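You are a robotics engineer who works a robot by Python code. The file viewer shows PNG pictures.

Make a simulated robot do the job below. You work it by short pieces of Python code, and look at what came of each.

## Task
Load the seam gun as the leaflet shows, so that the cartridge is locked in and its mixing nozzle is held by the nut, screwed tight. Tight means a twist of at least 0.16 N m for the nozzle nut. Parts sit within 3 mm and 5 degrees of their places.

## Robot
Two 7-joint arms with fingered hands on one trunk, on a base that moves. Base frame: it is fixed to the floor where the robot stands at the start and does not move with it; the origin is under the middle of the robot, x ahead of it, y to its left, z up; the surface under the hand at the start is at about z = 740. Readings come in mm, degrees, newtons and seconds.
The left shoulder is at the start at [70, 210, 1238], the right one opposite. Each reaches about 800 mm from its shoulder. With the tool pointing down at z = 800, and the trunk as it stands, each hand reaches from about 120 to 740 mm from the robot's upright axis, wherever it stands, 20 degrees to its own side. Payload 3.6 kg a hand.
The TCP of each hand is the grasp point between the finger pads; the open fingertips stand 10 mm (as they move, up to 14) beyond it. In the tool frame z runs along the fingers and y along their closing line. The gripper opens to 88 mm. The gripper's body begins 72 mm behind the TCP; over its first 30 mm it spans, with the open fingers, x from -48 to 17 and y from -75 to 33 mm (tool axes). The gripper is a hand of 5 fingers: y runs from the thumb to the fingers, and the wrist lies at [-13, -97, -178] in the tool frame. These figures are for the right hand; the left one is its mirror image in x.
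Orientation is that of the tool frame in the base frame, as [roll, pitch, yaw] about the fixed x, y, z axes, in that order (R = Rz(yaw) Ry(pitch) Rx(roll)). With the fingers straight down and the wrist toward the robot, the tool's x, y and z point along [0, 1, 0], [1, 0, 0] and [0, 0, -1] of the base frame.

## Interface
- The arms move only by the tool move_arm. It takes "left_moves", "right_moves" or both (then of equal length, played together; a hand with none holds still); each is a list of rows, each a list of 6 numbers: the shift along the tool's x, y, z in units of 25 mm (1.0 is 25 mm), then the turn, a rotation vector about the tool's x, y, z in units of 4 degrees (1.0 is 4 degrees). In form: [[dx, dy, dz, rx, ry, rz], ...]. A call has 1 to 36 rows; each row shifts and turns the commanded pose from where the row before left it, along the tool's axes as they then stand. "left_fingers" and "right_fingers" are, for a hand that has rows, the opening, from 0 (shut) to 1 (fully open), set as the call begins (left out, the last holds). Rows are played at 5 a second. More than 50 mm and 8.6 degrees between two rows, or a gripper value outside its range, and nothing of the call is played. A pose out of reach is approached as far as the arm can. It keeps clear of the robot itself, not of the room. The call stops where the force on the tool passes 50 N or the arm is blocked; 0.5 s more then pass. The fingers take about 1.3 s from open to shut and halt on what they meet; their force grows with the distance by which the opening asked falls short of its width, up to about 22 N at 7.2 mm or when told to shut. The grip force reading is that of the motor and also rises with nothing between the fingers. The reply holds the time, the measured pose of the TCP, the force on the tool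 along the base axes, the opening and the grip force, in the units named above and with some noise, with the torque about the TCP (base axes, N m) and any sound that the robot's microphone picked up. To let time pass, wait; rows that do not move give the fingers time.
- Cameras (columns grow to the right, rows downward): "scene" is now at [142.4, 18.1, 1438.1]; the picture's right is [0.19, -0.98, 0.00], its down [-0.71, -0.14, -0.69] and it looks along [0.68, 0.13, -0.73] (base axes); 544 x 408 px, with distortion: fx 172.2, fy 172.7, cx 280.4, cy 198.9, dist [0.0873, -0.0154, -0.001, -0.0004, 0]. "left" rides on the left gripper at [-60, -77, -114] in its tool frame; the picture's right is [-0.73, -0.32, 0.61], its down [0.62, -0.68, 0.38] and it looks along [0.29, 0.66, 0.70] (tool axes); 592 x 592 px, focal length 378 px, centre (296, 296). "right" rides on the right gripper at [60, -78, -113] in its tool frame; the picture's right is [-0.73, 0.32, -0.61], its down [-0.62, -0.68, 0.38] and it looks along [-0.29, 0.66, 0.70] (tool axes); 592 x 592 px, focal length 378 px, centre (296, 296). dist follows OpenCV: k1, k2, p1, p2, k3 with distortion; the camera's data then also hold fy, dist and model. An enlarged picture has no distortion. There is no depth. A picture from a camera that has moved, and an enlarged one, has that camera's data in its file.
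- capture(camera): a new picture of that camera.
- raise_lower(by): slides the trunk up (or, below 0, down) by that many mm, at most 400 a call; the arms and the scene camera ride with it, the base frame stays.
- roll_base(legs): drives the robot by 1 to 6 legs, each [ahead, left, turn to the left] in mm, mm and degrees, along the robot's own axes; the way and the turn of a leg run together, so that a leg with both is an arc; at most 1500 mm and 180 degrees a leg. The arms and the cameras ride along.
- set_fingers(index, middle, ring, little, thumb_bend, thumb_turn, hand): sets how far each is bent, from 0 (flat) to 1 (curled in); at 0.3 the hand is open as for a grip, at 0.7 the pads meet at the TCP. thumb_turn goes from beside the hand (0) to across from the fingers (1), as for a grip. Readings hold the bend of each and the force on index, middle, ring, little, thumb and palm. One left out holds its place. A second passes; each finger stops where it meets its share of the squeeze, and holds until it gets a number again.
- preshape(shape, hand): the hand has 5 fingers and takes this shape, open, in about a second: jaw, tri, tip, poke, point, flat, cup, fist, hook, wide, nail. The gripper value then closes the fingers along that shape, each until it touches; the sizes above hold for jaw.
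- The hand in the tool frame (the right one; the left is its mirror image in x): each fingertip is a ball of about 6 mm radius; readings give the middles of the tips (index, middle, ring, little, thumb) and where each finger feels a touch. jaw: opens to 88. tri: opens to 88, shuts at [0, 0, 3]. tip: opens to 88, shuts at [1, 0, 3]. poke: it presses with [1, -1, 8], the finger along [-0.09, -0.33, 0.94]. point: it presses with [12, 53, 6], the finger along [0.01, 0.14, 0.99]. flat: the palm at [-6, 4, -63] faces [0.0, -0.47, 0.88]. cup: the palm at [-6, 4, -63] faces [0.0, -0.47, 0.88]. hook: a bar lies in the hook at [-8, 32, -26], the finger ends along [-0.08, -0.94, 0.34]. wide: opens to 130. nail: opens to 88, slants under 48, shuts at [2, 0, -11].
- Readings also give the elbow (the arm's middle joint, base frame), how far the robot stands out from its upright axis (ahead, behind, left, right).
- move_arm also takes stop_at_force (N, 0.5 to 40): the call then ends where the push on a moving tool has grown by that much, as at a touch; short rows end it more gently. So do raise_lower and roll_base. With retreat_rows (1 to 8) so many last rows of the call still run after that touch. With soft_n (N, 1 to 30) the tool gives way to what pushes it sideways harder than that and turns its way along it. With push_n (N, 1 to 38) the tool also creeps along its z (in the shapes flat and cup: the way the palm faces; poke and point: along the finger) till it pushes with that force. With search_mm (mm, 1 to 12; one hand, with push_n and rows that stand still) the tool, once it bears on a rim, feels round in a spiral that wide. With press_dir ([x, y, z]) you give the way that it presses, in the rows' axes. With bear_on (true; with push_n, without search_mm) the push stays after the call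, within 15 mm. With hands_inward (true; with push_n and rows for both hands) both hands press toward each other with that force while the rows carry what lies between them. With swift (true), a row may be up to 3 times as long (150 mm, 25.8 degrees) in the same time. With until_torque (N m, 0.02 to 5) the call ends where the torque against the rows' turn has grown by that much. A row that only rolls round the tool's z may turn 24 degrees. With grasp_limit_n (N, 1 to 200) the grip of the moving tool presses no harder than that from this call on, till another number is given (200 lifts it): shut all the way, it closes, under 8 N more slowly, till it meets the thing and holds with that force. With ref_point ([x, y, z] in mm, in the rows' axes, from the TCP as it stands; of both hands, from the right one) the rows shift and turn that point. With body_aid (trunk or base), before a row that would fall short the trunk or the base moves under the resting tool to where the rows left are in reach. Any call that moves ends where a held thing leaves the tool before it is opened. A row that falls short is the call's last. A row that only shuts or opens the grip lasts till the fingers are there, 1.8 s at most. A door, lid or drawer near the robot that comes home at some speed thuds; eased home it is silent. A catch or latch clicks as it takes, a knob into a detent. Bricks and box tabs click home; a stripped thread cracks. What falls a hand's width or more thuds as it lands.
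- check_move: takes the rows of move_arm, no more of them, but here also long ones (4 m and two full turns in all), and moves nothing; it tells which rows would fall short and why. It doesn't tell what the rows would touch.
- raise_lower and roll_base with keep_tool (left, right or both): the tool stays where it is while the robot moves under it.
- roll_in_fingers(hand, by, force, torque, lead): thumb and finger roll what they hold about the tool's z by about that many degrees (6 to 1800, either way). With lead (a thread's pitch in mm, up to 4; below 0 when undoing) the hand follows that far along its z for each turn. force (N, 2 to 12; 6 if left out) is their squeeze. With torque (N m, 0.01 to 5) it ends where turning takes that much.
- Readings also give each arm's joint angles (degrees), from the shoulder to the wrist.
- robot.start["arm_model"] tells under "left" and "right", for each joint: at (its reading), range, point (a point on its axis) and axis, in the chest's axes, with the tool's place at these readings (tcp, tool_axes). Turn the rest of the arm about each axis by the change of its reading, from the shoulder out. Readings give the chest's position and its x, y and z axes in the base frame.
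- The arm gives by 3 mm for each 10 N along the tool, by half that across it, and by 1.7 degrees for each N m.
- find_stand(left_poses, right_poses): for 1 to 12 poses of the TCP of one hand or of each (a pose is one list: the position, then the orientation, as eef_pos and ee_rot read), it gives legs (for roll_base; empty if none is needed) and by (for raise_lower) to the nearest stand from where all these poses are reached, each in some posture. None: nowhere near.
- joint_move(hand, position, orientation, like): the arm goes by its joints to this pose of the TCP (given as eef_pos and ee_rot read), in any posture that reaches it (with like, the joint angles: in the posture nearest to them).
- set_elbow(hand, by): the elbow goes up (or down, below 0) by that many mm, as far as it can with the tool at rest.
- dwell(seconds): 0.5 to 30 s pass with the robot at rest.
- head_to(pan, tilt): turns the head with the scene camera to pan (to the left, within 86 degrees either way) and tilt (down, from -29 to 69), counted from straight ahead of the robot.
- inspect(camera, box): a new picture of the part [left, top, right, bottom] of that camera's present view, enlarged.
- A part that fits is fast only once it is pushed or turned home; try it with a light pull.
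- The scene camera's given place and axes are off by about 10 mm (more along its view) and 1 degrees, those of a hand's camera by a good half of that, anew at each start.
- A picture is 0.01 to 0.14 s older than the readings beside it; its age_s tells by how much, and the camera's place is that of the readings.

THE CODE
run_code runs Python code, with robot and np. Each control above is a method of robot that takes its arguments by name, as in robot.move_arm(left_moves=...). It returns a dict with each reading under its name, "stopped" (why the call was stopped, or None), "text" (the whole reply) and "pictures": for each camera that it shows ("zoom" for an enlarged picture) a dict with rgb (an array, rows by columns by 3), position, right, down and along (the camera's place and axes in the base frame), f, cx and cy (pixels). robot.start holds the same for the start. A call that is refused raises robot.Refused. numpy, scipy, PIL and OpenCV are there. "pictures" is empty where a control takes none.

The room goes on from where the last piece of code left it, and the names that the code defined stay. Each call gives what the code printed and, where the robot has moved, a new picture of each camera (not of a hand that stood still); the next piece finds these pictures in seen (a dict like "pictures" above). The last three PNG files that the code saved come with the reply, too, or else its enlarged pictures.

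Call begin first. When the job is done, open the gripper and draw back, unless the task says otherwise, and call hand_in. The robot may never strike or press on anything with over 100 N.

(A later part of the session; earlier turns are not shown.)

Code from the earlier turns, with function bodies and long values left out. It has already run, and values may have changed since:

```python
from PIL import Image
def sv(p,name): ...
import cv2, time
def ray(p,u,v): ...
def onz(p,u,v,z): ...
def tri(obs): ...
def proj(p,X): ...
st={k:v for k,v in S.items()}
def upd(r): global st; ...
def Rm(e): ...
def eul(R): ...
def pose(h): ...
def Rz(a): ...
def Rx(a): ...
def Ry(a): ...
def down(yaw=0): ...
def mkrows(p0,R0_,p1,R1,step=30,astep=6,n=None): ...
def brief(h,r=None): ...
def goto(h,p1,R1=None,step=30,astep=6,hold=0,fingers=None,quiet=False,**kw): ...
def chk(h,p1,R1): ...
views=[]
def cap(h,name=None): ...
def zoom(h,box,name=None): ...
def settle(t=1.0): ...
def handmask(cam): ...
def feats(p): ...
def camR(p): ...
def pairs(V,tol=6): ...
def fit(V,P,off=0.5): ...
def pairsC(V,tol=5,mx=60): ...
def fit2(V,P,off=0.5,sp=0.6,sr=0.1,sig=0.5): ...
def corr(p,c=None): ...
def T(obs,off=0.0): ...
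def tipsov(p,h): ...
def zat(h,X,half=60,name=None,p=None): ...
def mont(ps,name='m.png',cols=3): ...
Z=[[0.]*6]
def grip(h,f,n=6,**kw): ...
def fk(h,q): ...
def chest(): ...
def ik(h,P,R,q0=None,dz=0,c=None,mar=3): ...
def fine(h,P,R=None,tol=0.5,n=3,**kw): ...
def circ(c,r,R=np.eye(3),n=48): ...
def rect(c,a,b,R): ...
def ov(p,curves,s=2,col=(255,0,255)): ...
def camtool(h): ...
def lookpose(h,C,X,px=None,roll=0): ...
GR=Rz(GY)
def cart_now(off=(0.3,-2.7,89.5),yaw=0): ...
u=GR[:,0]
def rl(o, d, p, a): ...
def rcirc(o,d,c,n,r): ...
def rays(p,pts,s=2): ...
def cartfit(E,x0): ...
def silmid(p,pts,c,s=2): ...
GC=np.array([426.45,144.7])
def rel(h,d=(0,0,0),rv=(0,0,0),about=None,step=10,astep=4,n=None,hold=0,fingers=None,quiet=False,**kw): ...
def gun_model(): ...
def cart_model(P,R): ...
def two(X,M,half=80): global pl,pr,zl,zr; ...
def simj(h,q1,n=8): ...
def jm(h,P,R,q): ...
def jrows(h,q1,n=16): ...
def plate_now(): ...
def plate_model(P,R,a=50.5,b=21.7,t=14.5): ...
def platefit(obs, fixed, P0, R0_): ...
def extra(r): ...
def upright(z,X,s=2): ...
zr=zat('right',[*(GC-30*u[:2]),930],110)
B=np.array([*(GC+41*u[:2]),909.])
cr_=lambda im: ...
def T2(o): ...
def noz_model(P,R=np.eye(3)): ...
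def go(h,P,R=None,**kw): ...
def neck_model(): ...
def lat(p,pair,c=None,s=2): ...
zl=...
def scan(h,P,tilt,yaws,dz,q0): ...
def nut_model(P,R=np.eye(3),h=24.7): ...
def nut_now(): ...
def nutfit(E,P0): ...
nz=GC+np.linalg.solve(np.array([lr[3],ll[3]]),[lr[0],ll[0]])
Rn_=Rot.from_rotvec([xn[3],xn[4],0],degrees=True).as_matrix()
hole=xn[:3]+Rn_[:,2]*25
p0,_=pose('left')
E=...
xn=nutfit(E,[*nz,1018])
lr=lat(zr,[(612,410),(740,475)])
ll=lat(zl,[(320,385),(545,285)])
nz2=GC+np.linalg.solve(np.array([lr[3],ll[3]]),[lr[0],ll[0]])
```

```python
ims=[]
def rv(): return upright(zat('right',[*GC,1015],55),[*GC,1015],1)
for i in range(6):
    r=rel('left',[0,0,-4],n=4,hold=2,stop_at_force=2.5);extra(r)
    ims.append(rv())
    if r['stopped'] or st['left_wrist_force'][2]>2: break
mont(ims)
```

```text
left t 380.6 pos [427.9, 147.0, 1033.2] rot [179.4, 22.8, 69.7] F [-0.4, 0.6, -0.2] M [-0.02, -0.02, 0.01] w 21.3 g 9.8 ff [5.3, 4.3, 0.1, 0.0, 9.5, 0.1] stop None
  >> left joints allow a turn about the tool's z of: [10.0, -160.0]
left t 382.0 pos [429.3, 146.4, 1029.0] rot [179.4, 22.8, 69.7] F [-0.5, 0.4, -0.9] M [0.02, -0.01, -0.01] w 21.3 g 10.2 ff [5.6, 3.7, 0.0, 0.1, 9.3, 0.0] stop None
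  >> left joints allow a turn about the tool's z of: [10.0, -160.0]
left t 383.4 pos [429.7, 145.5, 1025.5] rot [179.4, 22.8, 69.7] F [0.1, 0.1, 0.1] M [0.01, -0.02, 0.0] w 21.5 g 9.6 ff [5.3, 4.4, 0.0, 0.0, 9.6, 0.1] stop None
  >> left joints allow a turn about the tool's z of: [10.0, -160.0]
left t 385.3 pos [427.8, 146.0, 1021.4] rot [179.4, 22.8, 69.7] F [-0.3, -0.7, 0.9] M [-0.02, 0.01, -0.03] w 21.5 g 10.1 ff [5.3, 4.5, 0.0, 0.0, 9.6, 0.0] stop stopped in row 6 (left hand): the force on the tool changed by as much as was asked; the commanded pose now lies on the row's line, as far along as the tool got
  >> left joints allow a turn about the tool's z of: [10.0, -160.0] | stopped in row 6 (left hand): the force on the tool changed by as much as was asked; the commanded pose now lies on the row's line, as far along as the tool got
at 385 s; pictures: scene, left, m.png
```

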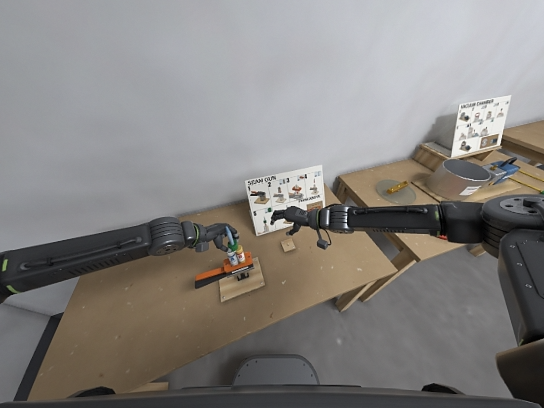

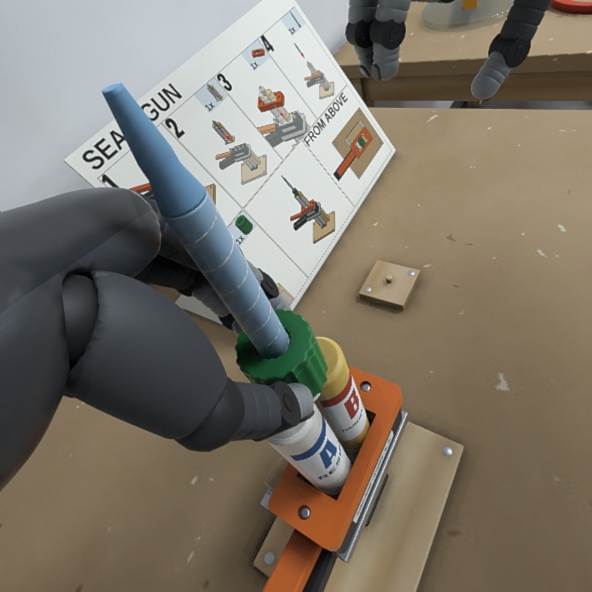

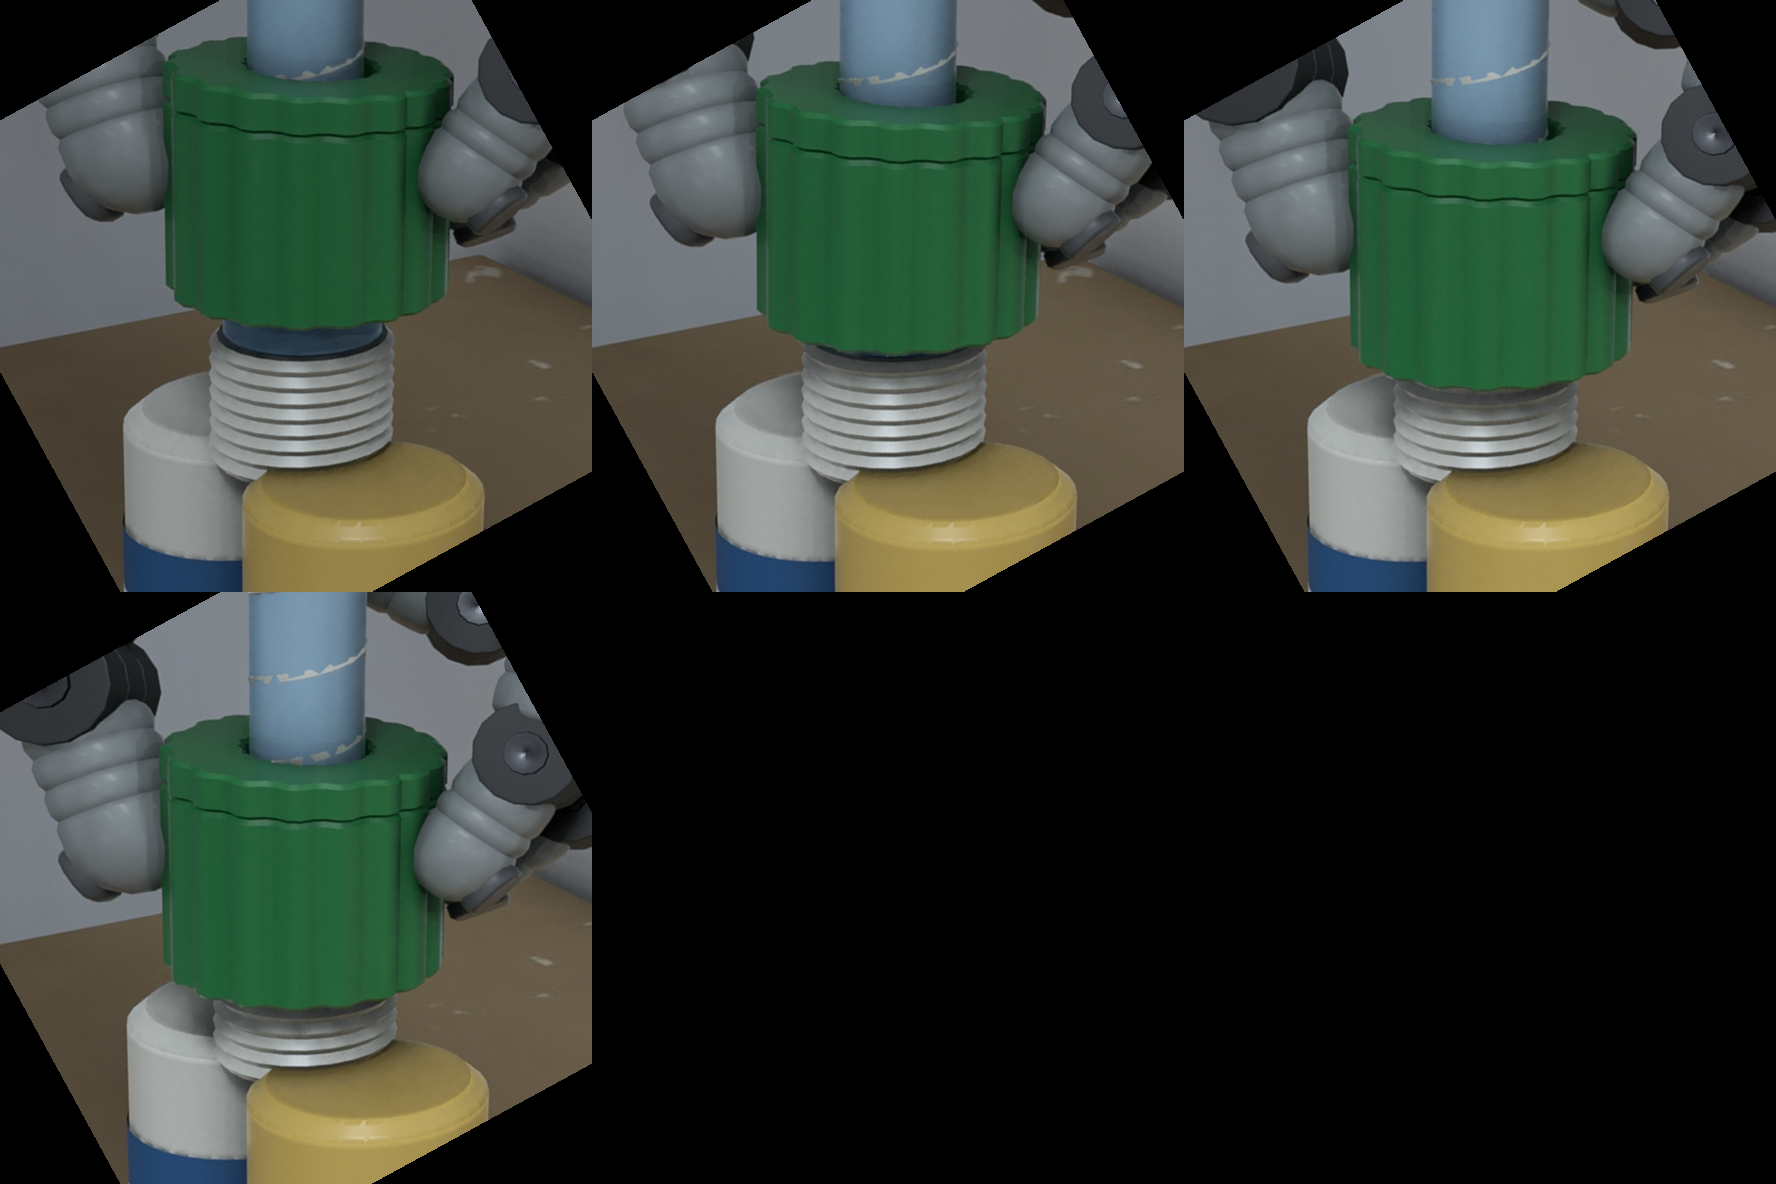

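```python
def turnrows(h,axoff,deg,dz=0,step=4):
    # axoff: point on the vertical axis, in tool axes from the TCP
    p0,R0_=pose(h);c=p0+R0_@np.array(axoff);n=int(np.ceil(abs(deg)/step));rows=[];pp,RR=p0,R0_
    for i in range(1,n+1):
        Q=Rz(deg*i/n);p1=c+Q@(p0-c)+[0,0,dz*i/n];R1=Q@R0_
        rows+=mkrows(pp,RR,p1,R1,n=1);pp,RR=p1,R1
    return rows
def yawof(h):
    y=pose(h)[1][:,1];return np.degrees(np.arctan2(y[1],y[0]))
def turn(h,axoff,deg,dz=0,step=4,hold=0,**kw):
    rows=turnrows(h,axoff,deg,dz,step)+Z*hold
    r=upd(robot.move_arm(**{h+'_moves':rows},**kw))
    s=[l for l in r['text'].split('\n') if l.startswith(('heard','stopped')) or 'out of reach' in l]
    print('yaw %.1f'%yawof(h),'pos',st[h+'_eef_pos'],'F',st[h+'_wrist_force'],'M',st[h+'_moment'],'w',st[h+'_width'],'ff',st[h+'_finger forces'],s)
    return r
AX=pose('left')[1].T@np.array([-1.8,-1.2,0]);print(AX)
print(robot.check_move(left_moves=turnrows('left',AX,-80,-1,6))['text'])
rel('left',[0,0,-0.8],hold=2)
ims=[rv()]
for i in range(4):
    r=turn('left',AX,-20,-0.15,step=3,hold=2,until_torque=0.1); ims.append(rv())
    if r['stopped']: break
mont(ims)
```

```text
[-1.61 -1.28  0.66]
every row is in reach
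left fingertips at the last pose, as now bent (base frame): [[417.0, 127.0, 1021.0], [430.0, 126.0, 1015.0], [470.0, 140.0, 1063.0], [480.0, 140.0, 1063.0], [430.0, 161.0, 1018.0]]
left t 386.0 pos [427.7, 146.0, 1021.2] rot [179.4, 22.8, 69.7] F [-0.3, -0.2, 1.7] M [0.0, -0.01, -0.01] w 21.5 g 9.8 ff [5.4, 4.4, 0.0, 0.0, 9.5, 0.0] stop None
yaw -40.0 pos [427.9, 145.5, 1021.0] F [0.9, -0.4, 0.1] M [-0.02, -0.04, 0.02] w 22.2 ff [5.9, 4.8, 0.0, 0.0, 9.7, 0.0] []
yaw -59.8 pos [427.3, 143.9, 1021.9] F [0.9, -0.8, -0.7] M [0.0, 0.0, 0.02] w 22.3 ff [5.8, 4.4, 0.1, 0.0, 9.9, 0.0] []
yaw -80.2 pos [427.9, 143.7, 1020.7] F [0.3, 1.9, 1.3] M [0.04, 0.0, 0.03] w 22.3 ff [5.2, 4.2, 0.0, 0.1, 10.0, 0.1] []
yaw -99.8 pos [427.3, 143.5, 1022.1] F [0.6, 0.0, -1.8] M [0.0, -0.02, 0.05] w 22.7 ff [5.5, 4.2, 0.0, 0.1, 9.5, 0.0] ['heard: pop']
at 394 s; pictures: scene, left, m.png
```

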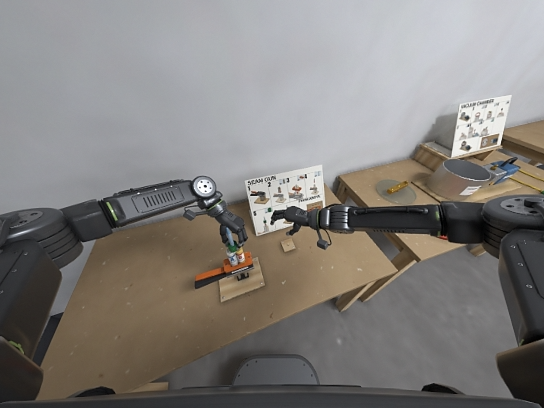

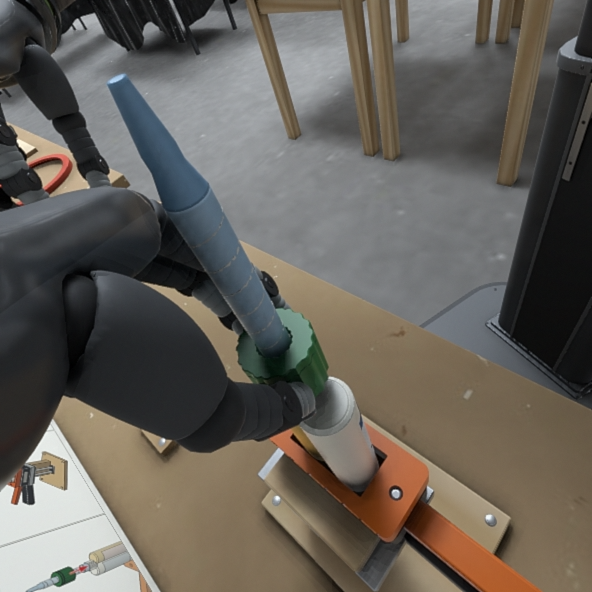

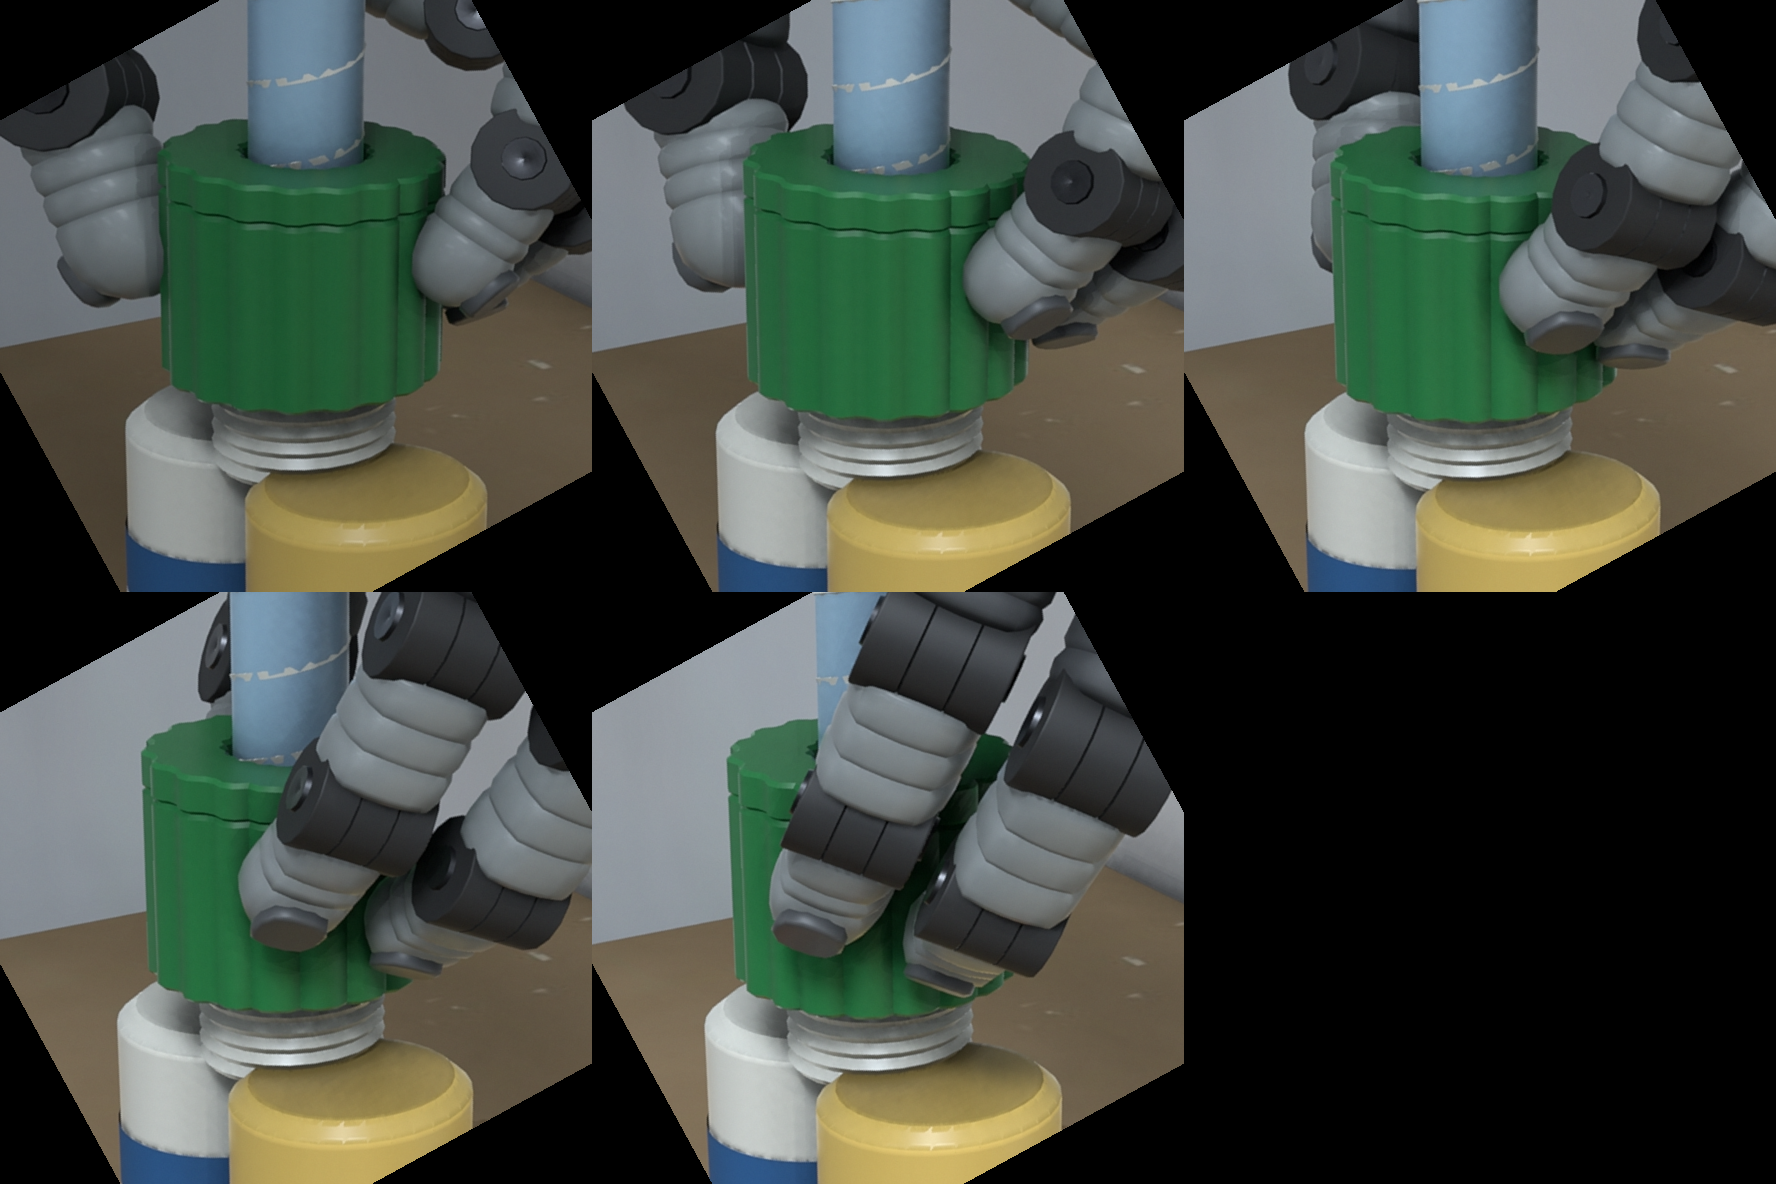

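```python
pr=cap('right');pl=cap('left')
z1=zat('right',[*GC,900],75,p=pr);z2=zat('left',[*GC,905],95,p=pl)
M=plate_model([*GC,892.8],GR,t=16)
Image.fromarray(upright(z1,[*GC,900])).save('r.png');Image.fromarray(ov(z2,[])).save('l.png')
settle(1.0);brief('left')
```

```text
left t 394.7 pos [427.2, 143.4, 1022.1] rot [179.4, 22.7, -10.0] F [0.4, 0.5, -1.4] M [-0.02, -0.03, 0.04] w 22.7 g 9.9 ff [5.5, 4.2, 0.1, 0.0, 9.4, 0.0] stop None
at 395 s; pictures: scene, r.png, l.png
```

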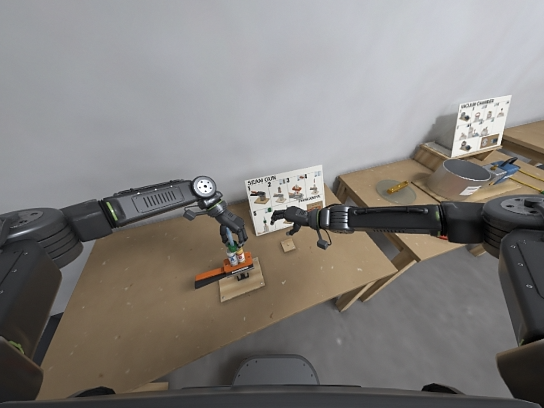

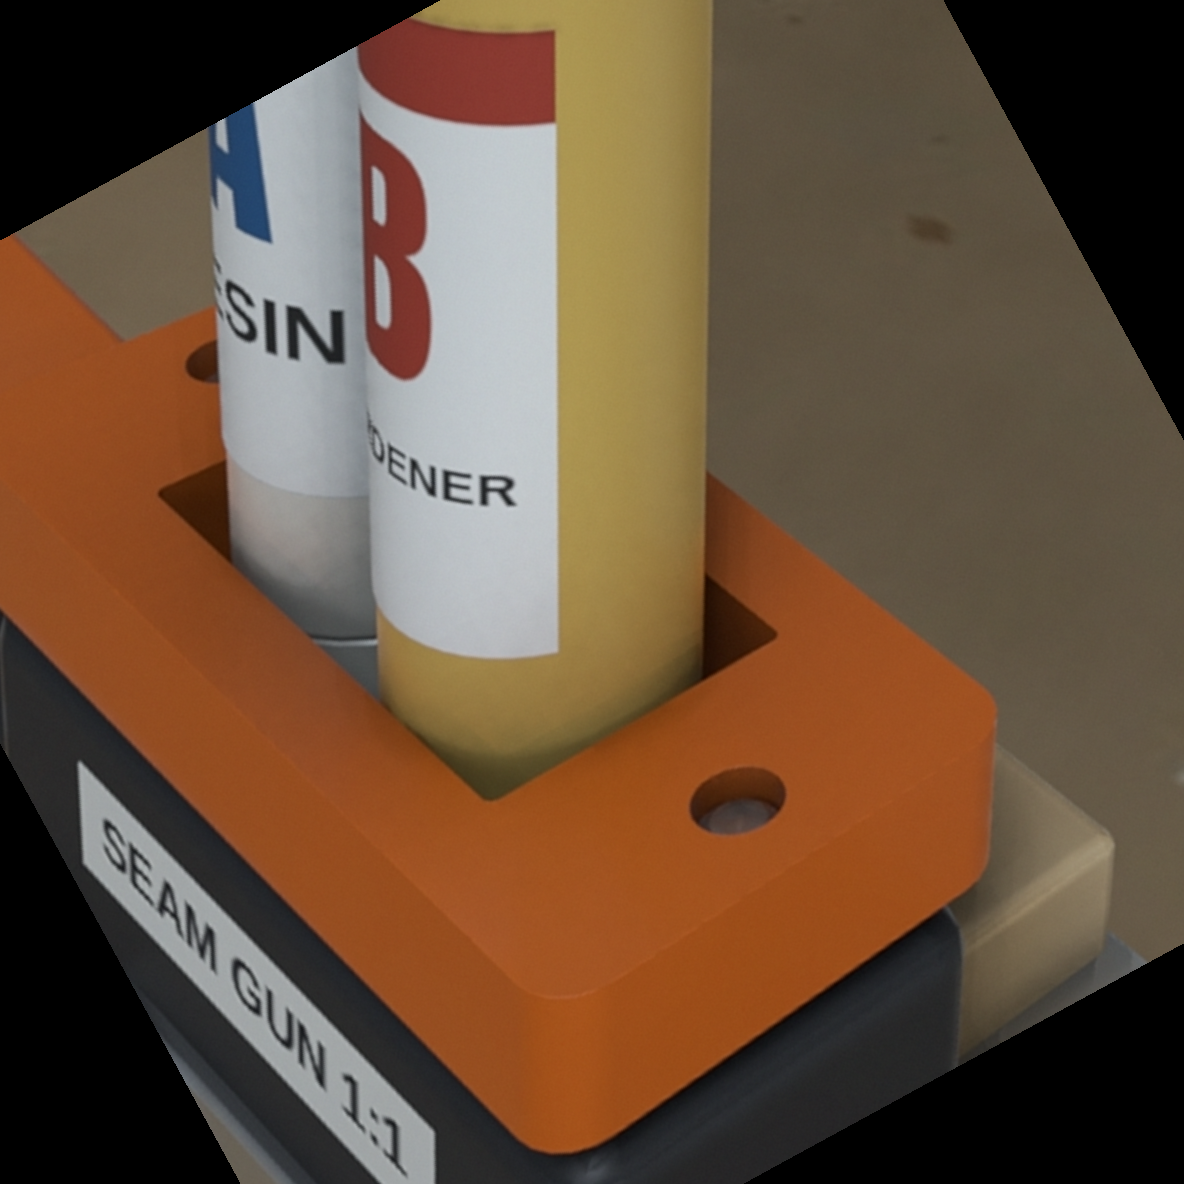

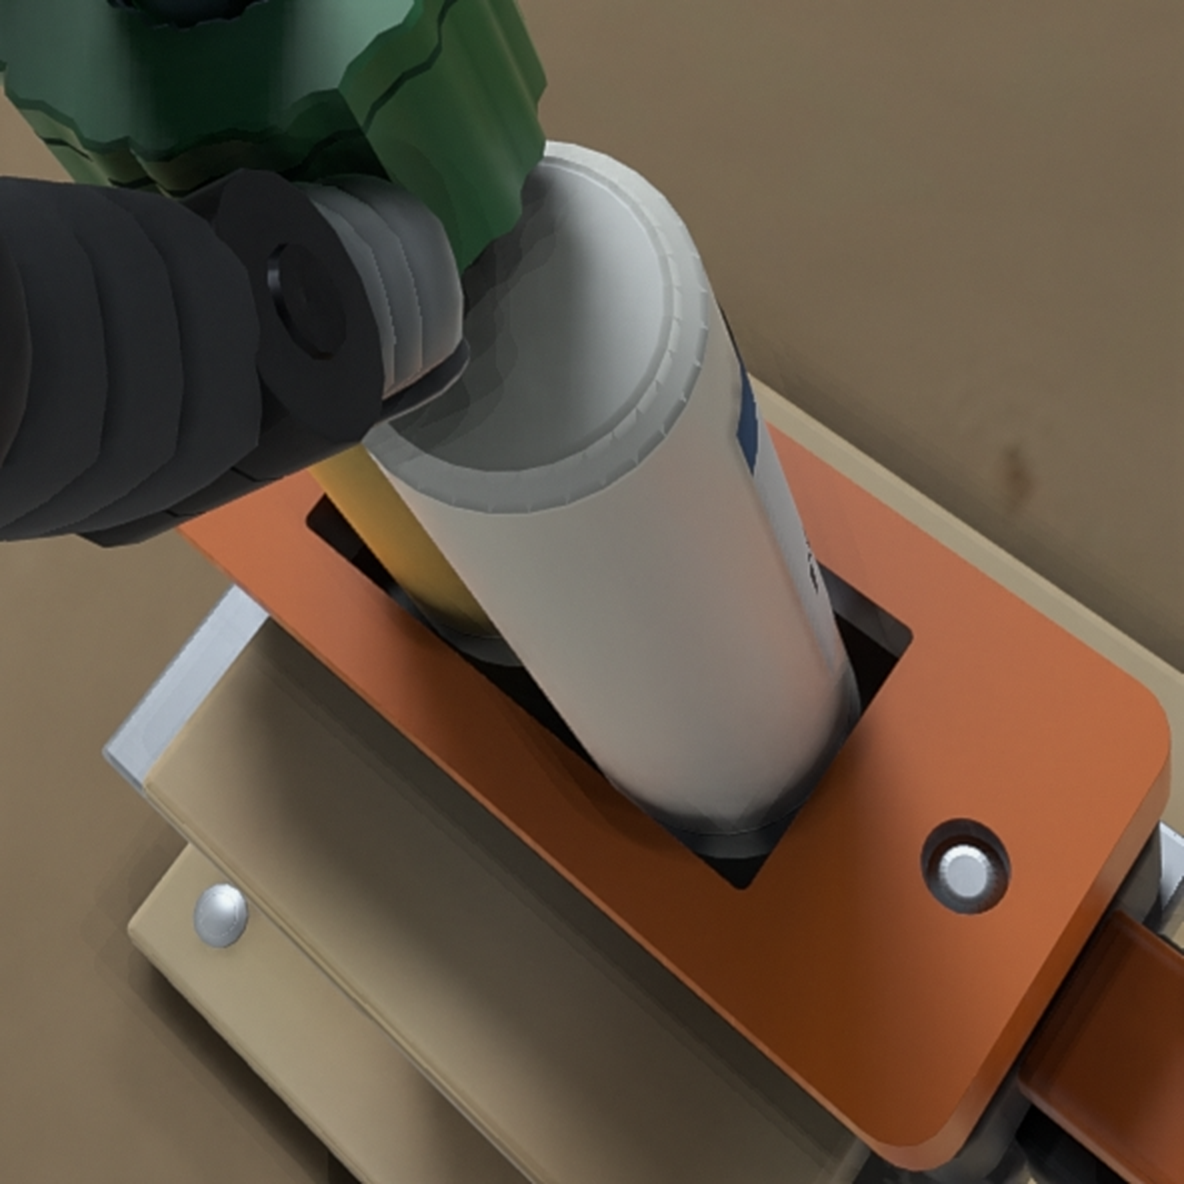

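```python
Rv=[p for p in views if p['cam']=='right'][-6:]
print([np.round(p['position'],1) for p in Rv])
def crop(p,b,s=4): return np.array(Image.fromarray(p['rgb'][b[1]:b[3],b[0]:b[2]]).resize(((b[2]-b[0])*s,(b[3]-b[1])*s),Image.BICUBIC))
def ana(a,b):
    g1=cv2.cvtColor(a,cv2.COLOR_RGB2GRAY);g2=cv2.cvtColor(b,cv2.COLOR_RGB2GRAY);return np.dstack([g1,g2,g2])
b=(0,20,240,440)
mont([ana(crop(Rv[0],b,3),crop(Rv[-3],b,3)),ana(crop(Rv[-3],b,3),crop(Rv[-1],b,3))])
```

```text
[array([ 382.8, -106.4, 1112.9]), array([ 383. , -106.3, 1112.8]), array([ 383.1, -106.1, 1112.8]), array([ 382.8, -106.2, 1112.9]), array([ 383.1, -106.5, 1112.8]), array([ 383.1, -106.5, 1112.8])]
at 395 s; pictures: m.png
```

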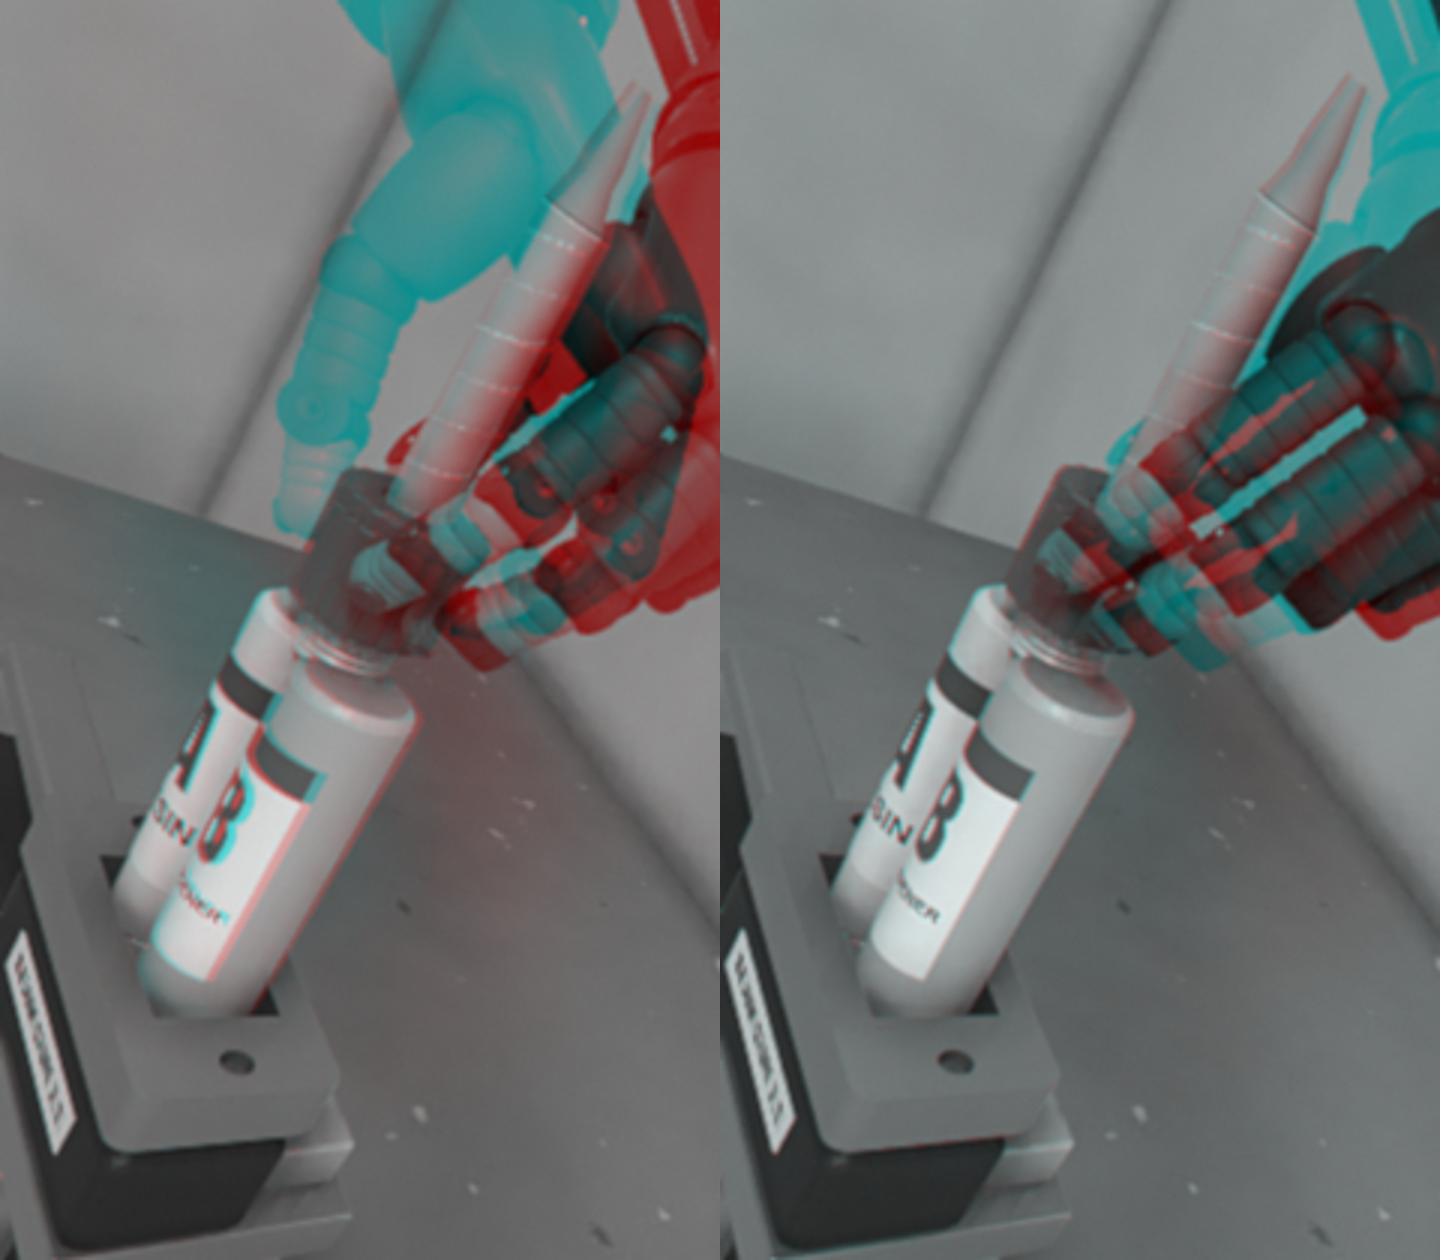

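```python
print(st.get('left_touch'),st['left_fingertips'])
imA=cap('right')
r=grip('left',0.36,4);extra(r);brief('left')
r=grip('left',0.52,3);extra(r);settle(0.5);brief('left')
imB=cap('right')
TR=[]
def lz():
    z=zoom('left',[80,40,380,400]); z['yaw']=yawof('left'); return z
TR.append(lz())
for i in range(4):
    turn('left',AX,22.5,0,step=5,hold=2,stop_at_force=3); TR.append(lz())
mont(TR)
Image.fromarray(ana(crop(imA,b,3),crop(imB,b,3))).save('r.png')
```

```text
[[-7.0, 14.2, 2.4], [6.2, 13.2, 3.6], None, None, [-0.6, -14.1, 2.3]] [[-7.0, 18.2, 2.6], [6.7, 17.7, 3.5], [21.9, -3.1, -55.1], [30.9, -4.7, -58.9], [0.6, -18.8, 1.6]]
  >> left joints allow a turn about the tool's z of: [20.0, -180.0]
left t 396.6 pos [427.2, 143.4, 1022.4] rot [179.4, 22.7, -10.1] F [0.2, -0.7, -0.4] M [-0.01, 0.01, 0.01] w 31.0 g 0.1 ff [0.0, 0.0, 0.0, 0.0, 0.2, 0.1] stop None
  >> left joints allow a turn about the tool's z of: [20.0, -180.0]
left t 398.3 pos [427.2, 143.3, 1022.4] rot [179.4, 22.7, -10.1] F [-1.2, 0.2, -1.1] M [-0.01, -0.01, -0.03] w 44.2 g 0.1 ff [0.0, 0.0, 0.0, 0.1, 0.1, 0.0] stop None
yaw -77.9 pos [428.5, 144.1, 1021.8] F [0.1, 0.3, 0.1] M [-0.03, 0.0, 0.0] w 44.6 ff [0.0, 0.0, 0.0, 0.1, 0.1, 0.1] []
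yaw -55.1 pos [428.1, 143.9, 1022.3] F [0.3, 0.5, -0.4] M [0.0, 0.0, 0.03] w 44.6 ff [0.1, 0.0, 0.1, 0.0, 0.0, 0.1] []
yaw -32.7 pos [428.6, 144.1, 1021.9] F [-0.2, -0.2, -0.6] M [0.01, -0.04, -0.02] w 44.6 ff [0.0, 0.0, 0.0, 0.0, 0.0, 0.1] []
yaw -10.1 pos [428.3, 145.7, 1022.0] F [0.0, 0.0, -0.8] M [-0.01, 0.03, 0.01] w 44.6 ff [0.0, 0.1, 0.0, 0.0, 0.1, 0.0] []
at 405 s; pictures: scene, left, m.png, r.png
```

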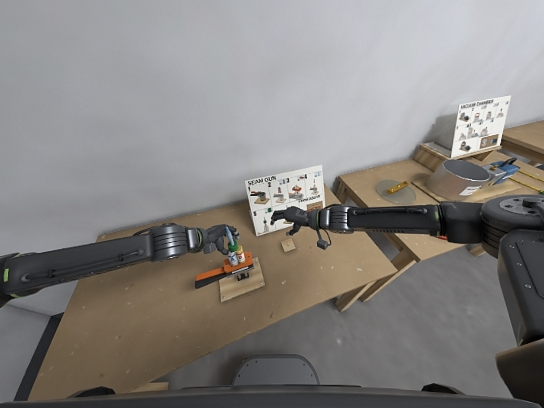

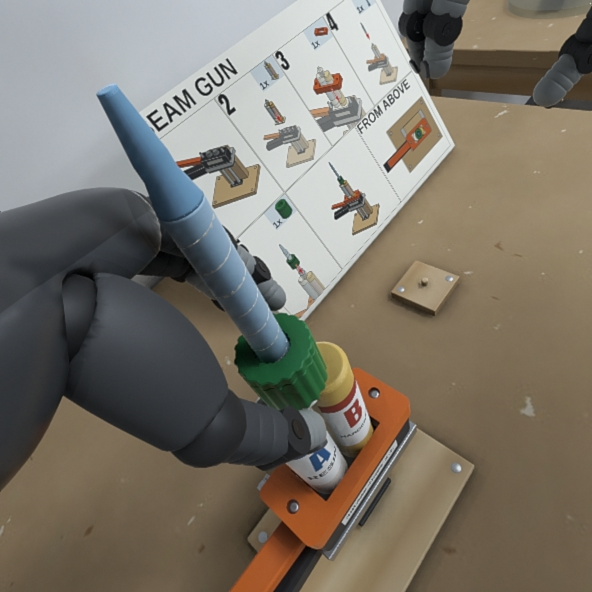

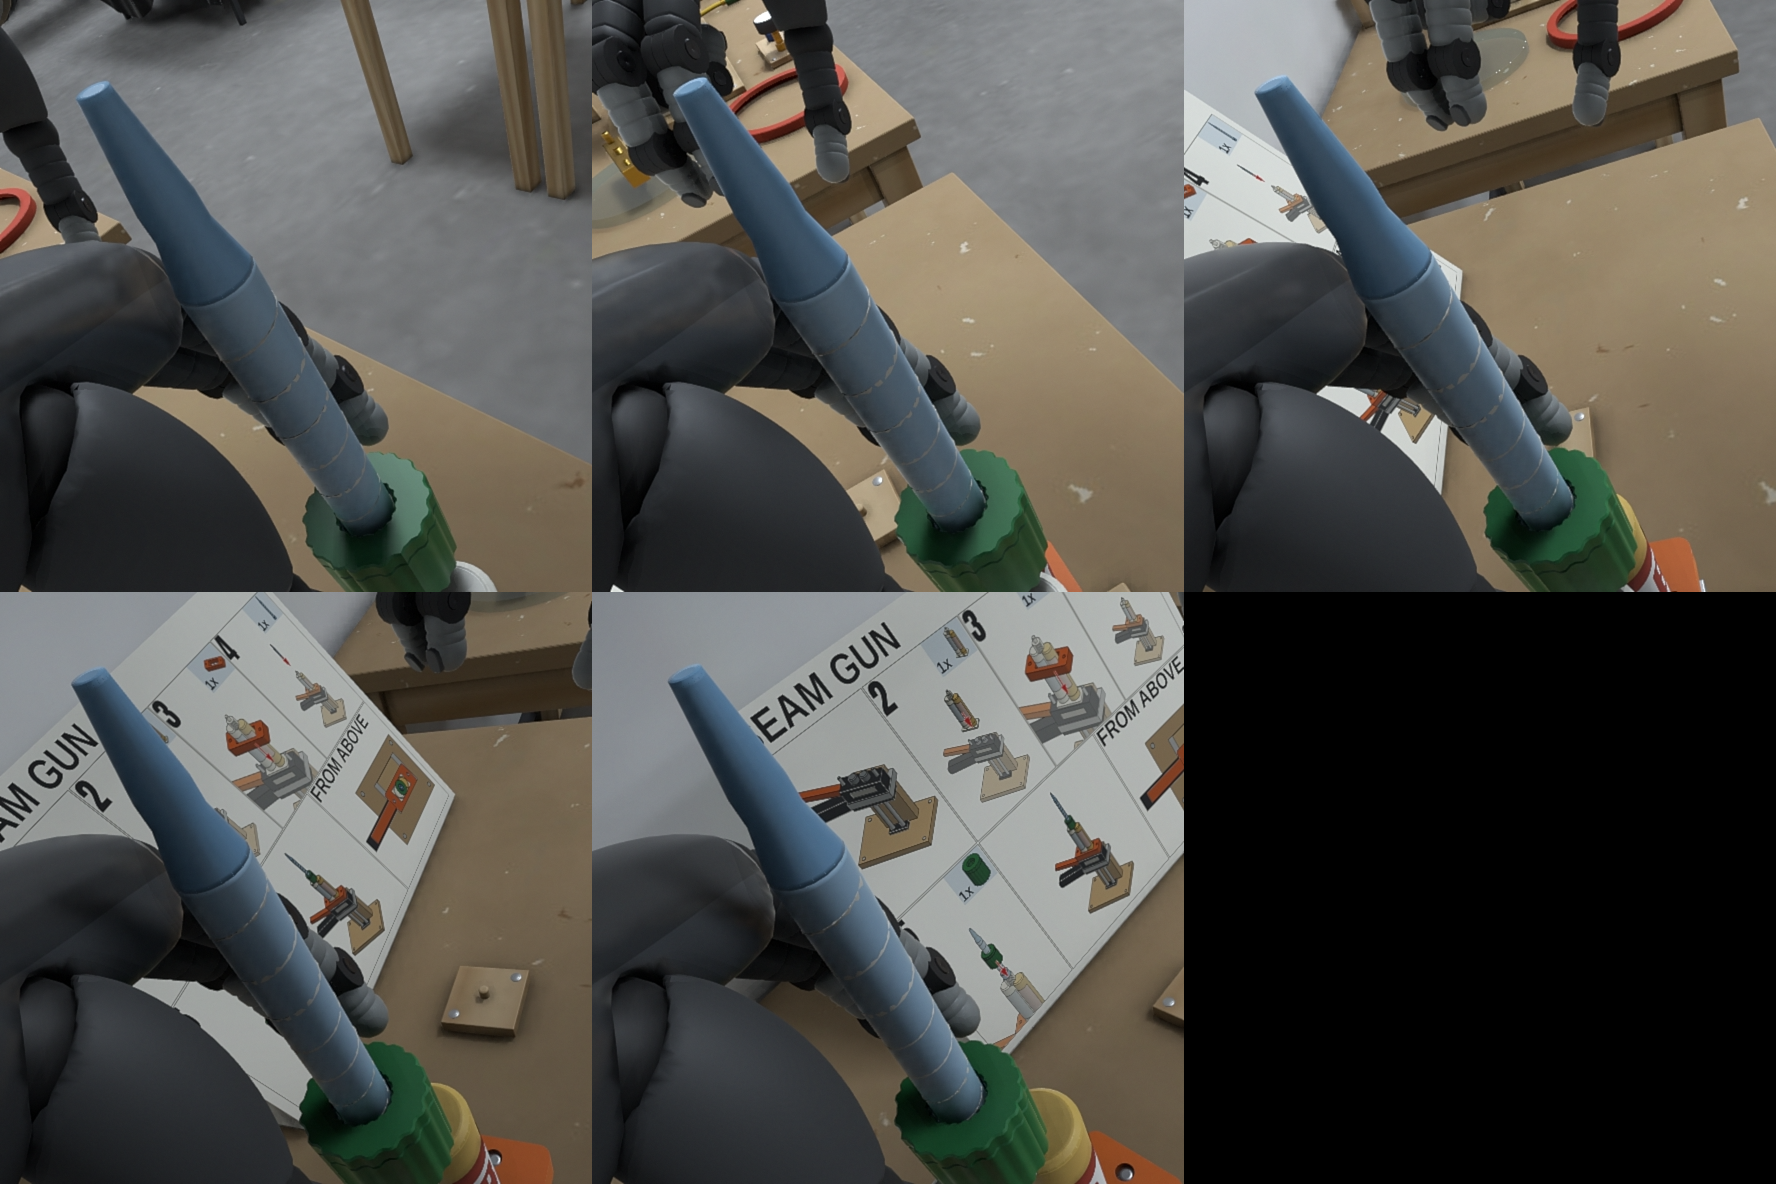

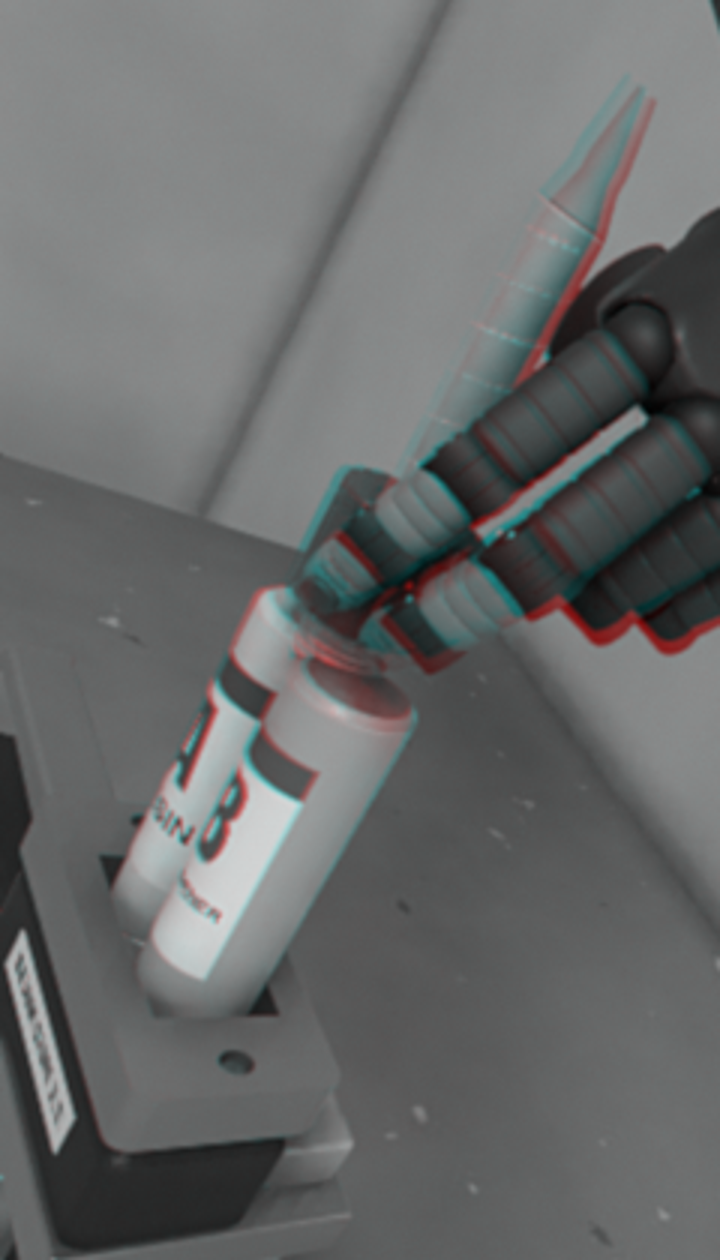

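```python
HOME=pose('left')
rel('left',[10,60,5],step=10,stop_at_force=3); settle(0.5)
ims=[rv()]
OBS=pose('right')
upd(robot.preshape(shape='poke',hand='right'))
R=down(19)@Ry(30);tipo=np.array([1,2,9.]);P=B+[0,0,10]-R@tipo+[*(3*u[:2]),0]
go('right',P+[*(70*u[:2]),45],R,step=20,stop_at_force=4)
go('right',P,R,step=10,stop_at_force=3); settle(0.5)
r=rel('right',[0,0,-14],n=8,hold=1,stop_at_force=3);extra(r)
for i in range(5):
    r=rel('right',[0,0,-2],n=2,hold=2,stop_at_force=12);extra(r)
    if st['right_wrist_force'][2]>12: break
r=rel('right',[0,0,20],step=6);extra(r)
r=rel('right',[*(60*u[:2]),20],step=15)
mont(ims+[cap('right')])
```

```text
left t 408.0 pos [437.0, 204.6, 1026.0] rot [179.4, 22.7, 79.6] F [0.4, 0.2, -0.5] M [0.0, -0.02, -0.03] w 44.6 g 0.0 ff [0.0, 0.0, 0.0, 0.0, 0.1, 0.0] stop None
right t 414.3 pos [463.7, 30.3, 972.0] rot [-179.8, -29.9, 108.9] F [-0.4, 0.0, 0.7] M [-0.02, 0.0, 0.01] w 0.1 g 0.0 ff [0.1, 0.0, 0.0, 0.0, 0.0, 0.0] stop None
right t 418.2 pos [440.7, 98.5, 926.3] rot [179.7, -30.1, 109.2] F [0.7, -0.1, 0.2] M [-0.01, 0.03, 0.0] w 0.1 g 0.0 ff [0.0, 0.1, 0.0, 0.1, 0.0, 0.0] stop None
right t 420.7 pos [440.3, 97.0, 917.6] rot [179.7, -30.2, 109.2] F [0.3, -0.5, 0.8] M [0.03, -0.01, -0.03] w 0.1 g 0.1 ff [0.3, 0.0, 0.0, 0.0, 0.1, 0.0] stop stopped in row 7 (right hand): the force on the tool changed by as much as was asked; the commanded pose now lies on the row's line, as far along as the tool got
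  >> right joints allow a turn about the tool's z of: [140.0, -120.0] | stopped in row 7 (right hand): the force on the tool changed by as much as was asked; the commanded pose now lies on the row's line, as far along as the tool got
right t 421.6 pos [440.2, 96.8, 917.2] rot [179.7, -30.2, 109.3] F [0.5, 0.1, 3.4] M [0.01, -0.05, -0.01] w 0.1 g 0.1 ff [4.1, 0.0, 0.0, 0.0, 0.1, 0.0] stop None
  >> right joints allow a turn about the tool's z of: [140.0, -120.0]
right t 422.6 pos [440.7, 98.1, 917.1] rot [179.3, -30.3, 109.3] F [2.3, 0.1, 8.5] M [0.01, -0.03, 0.0] w 0.1 g 0.0 ff [8.5, 0.1, 0.1, 0.1, 0.1, 0.0] stop None
  >> right joints allow a turn about the tool's z of: [140.0, -120.0]
right t 424.1 pos [442.0, 98.0, 916.2] rot [179.2, -30.3, 109.3] F [3.6, -2.3, 13.0] M [0.01, 0.01, -0.01] w 0.1 g 0.1 ff [13.7, 0.0, 0.0, 0.0, 0.1, 0.0] stop None
  >> right joints allow a turn about the tool's z of: [140.0, -120.0]
right t 425.4 pos [440.2, 99.5, 932.2] rot [179.6, -30.2, 109.2] F [-0.6, 0.6, 0.1] M [-0.01, 0.0, -0.01] w 0.1 g 0.1 ff [0.1, 0.0, 0.0, 0.1, 0.0, 0.0] stop None
  >> right joints allow a turn about the tool's z of: [140.0, -130.0]
right t 427.2 pos [461.5, 40.8, 952.1] rot [179.7, -30.1, 109.1] F [0.0, 0.1, -0.6] M [-0.02, -0.02, -0.03] w 0.1 g 0.1 ff [0.1, 0.0, 0.0, 0.0, 0.0, 0.1] stop None
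at 427 s; pictures: scene, right, left, m.png
```

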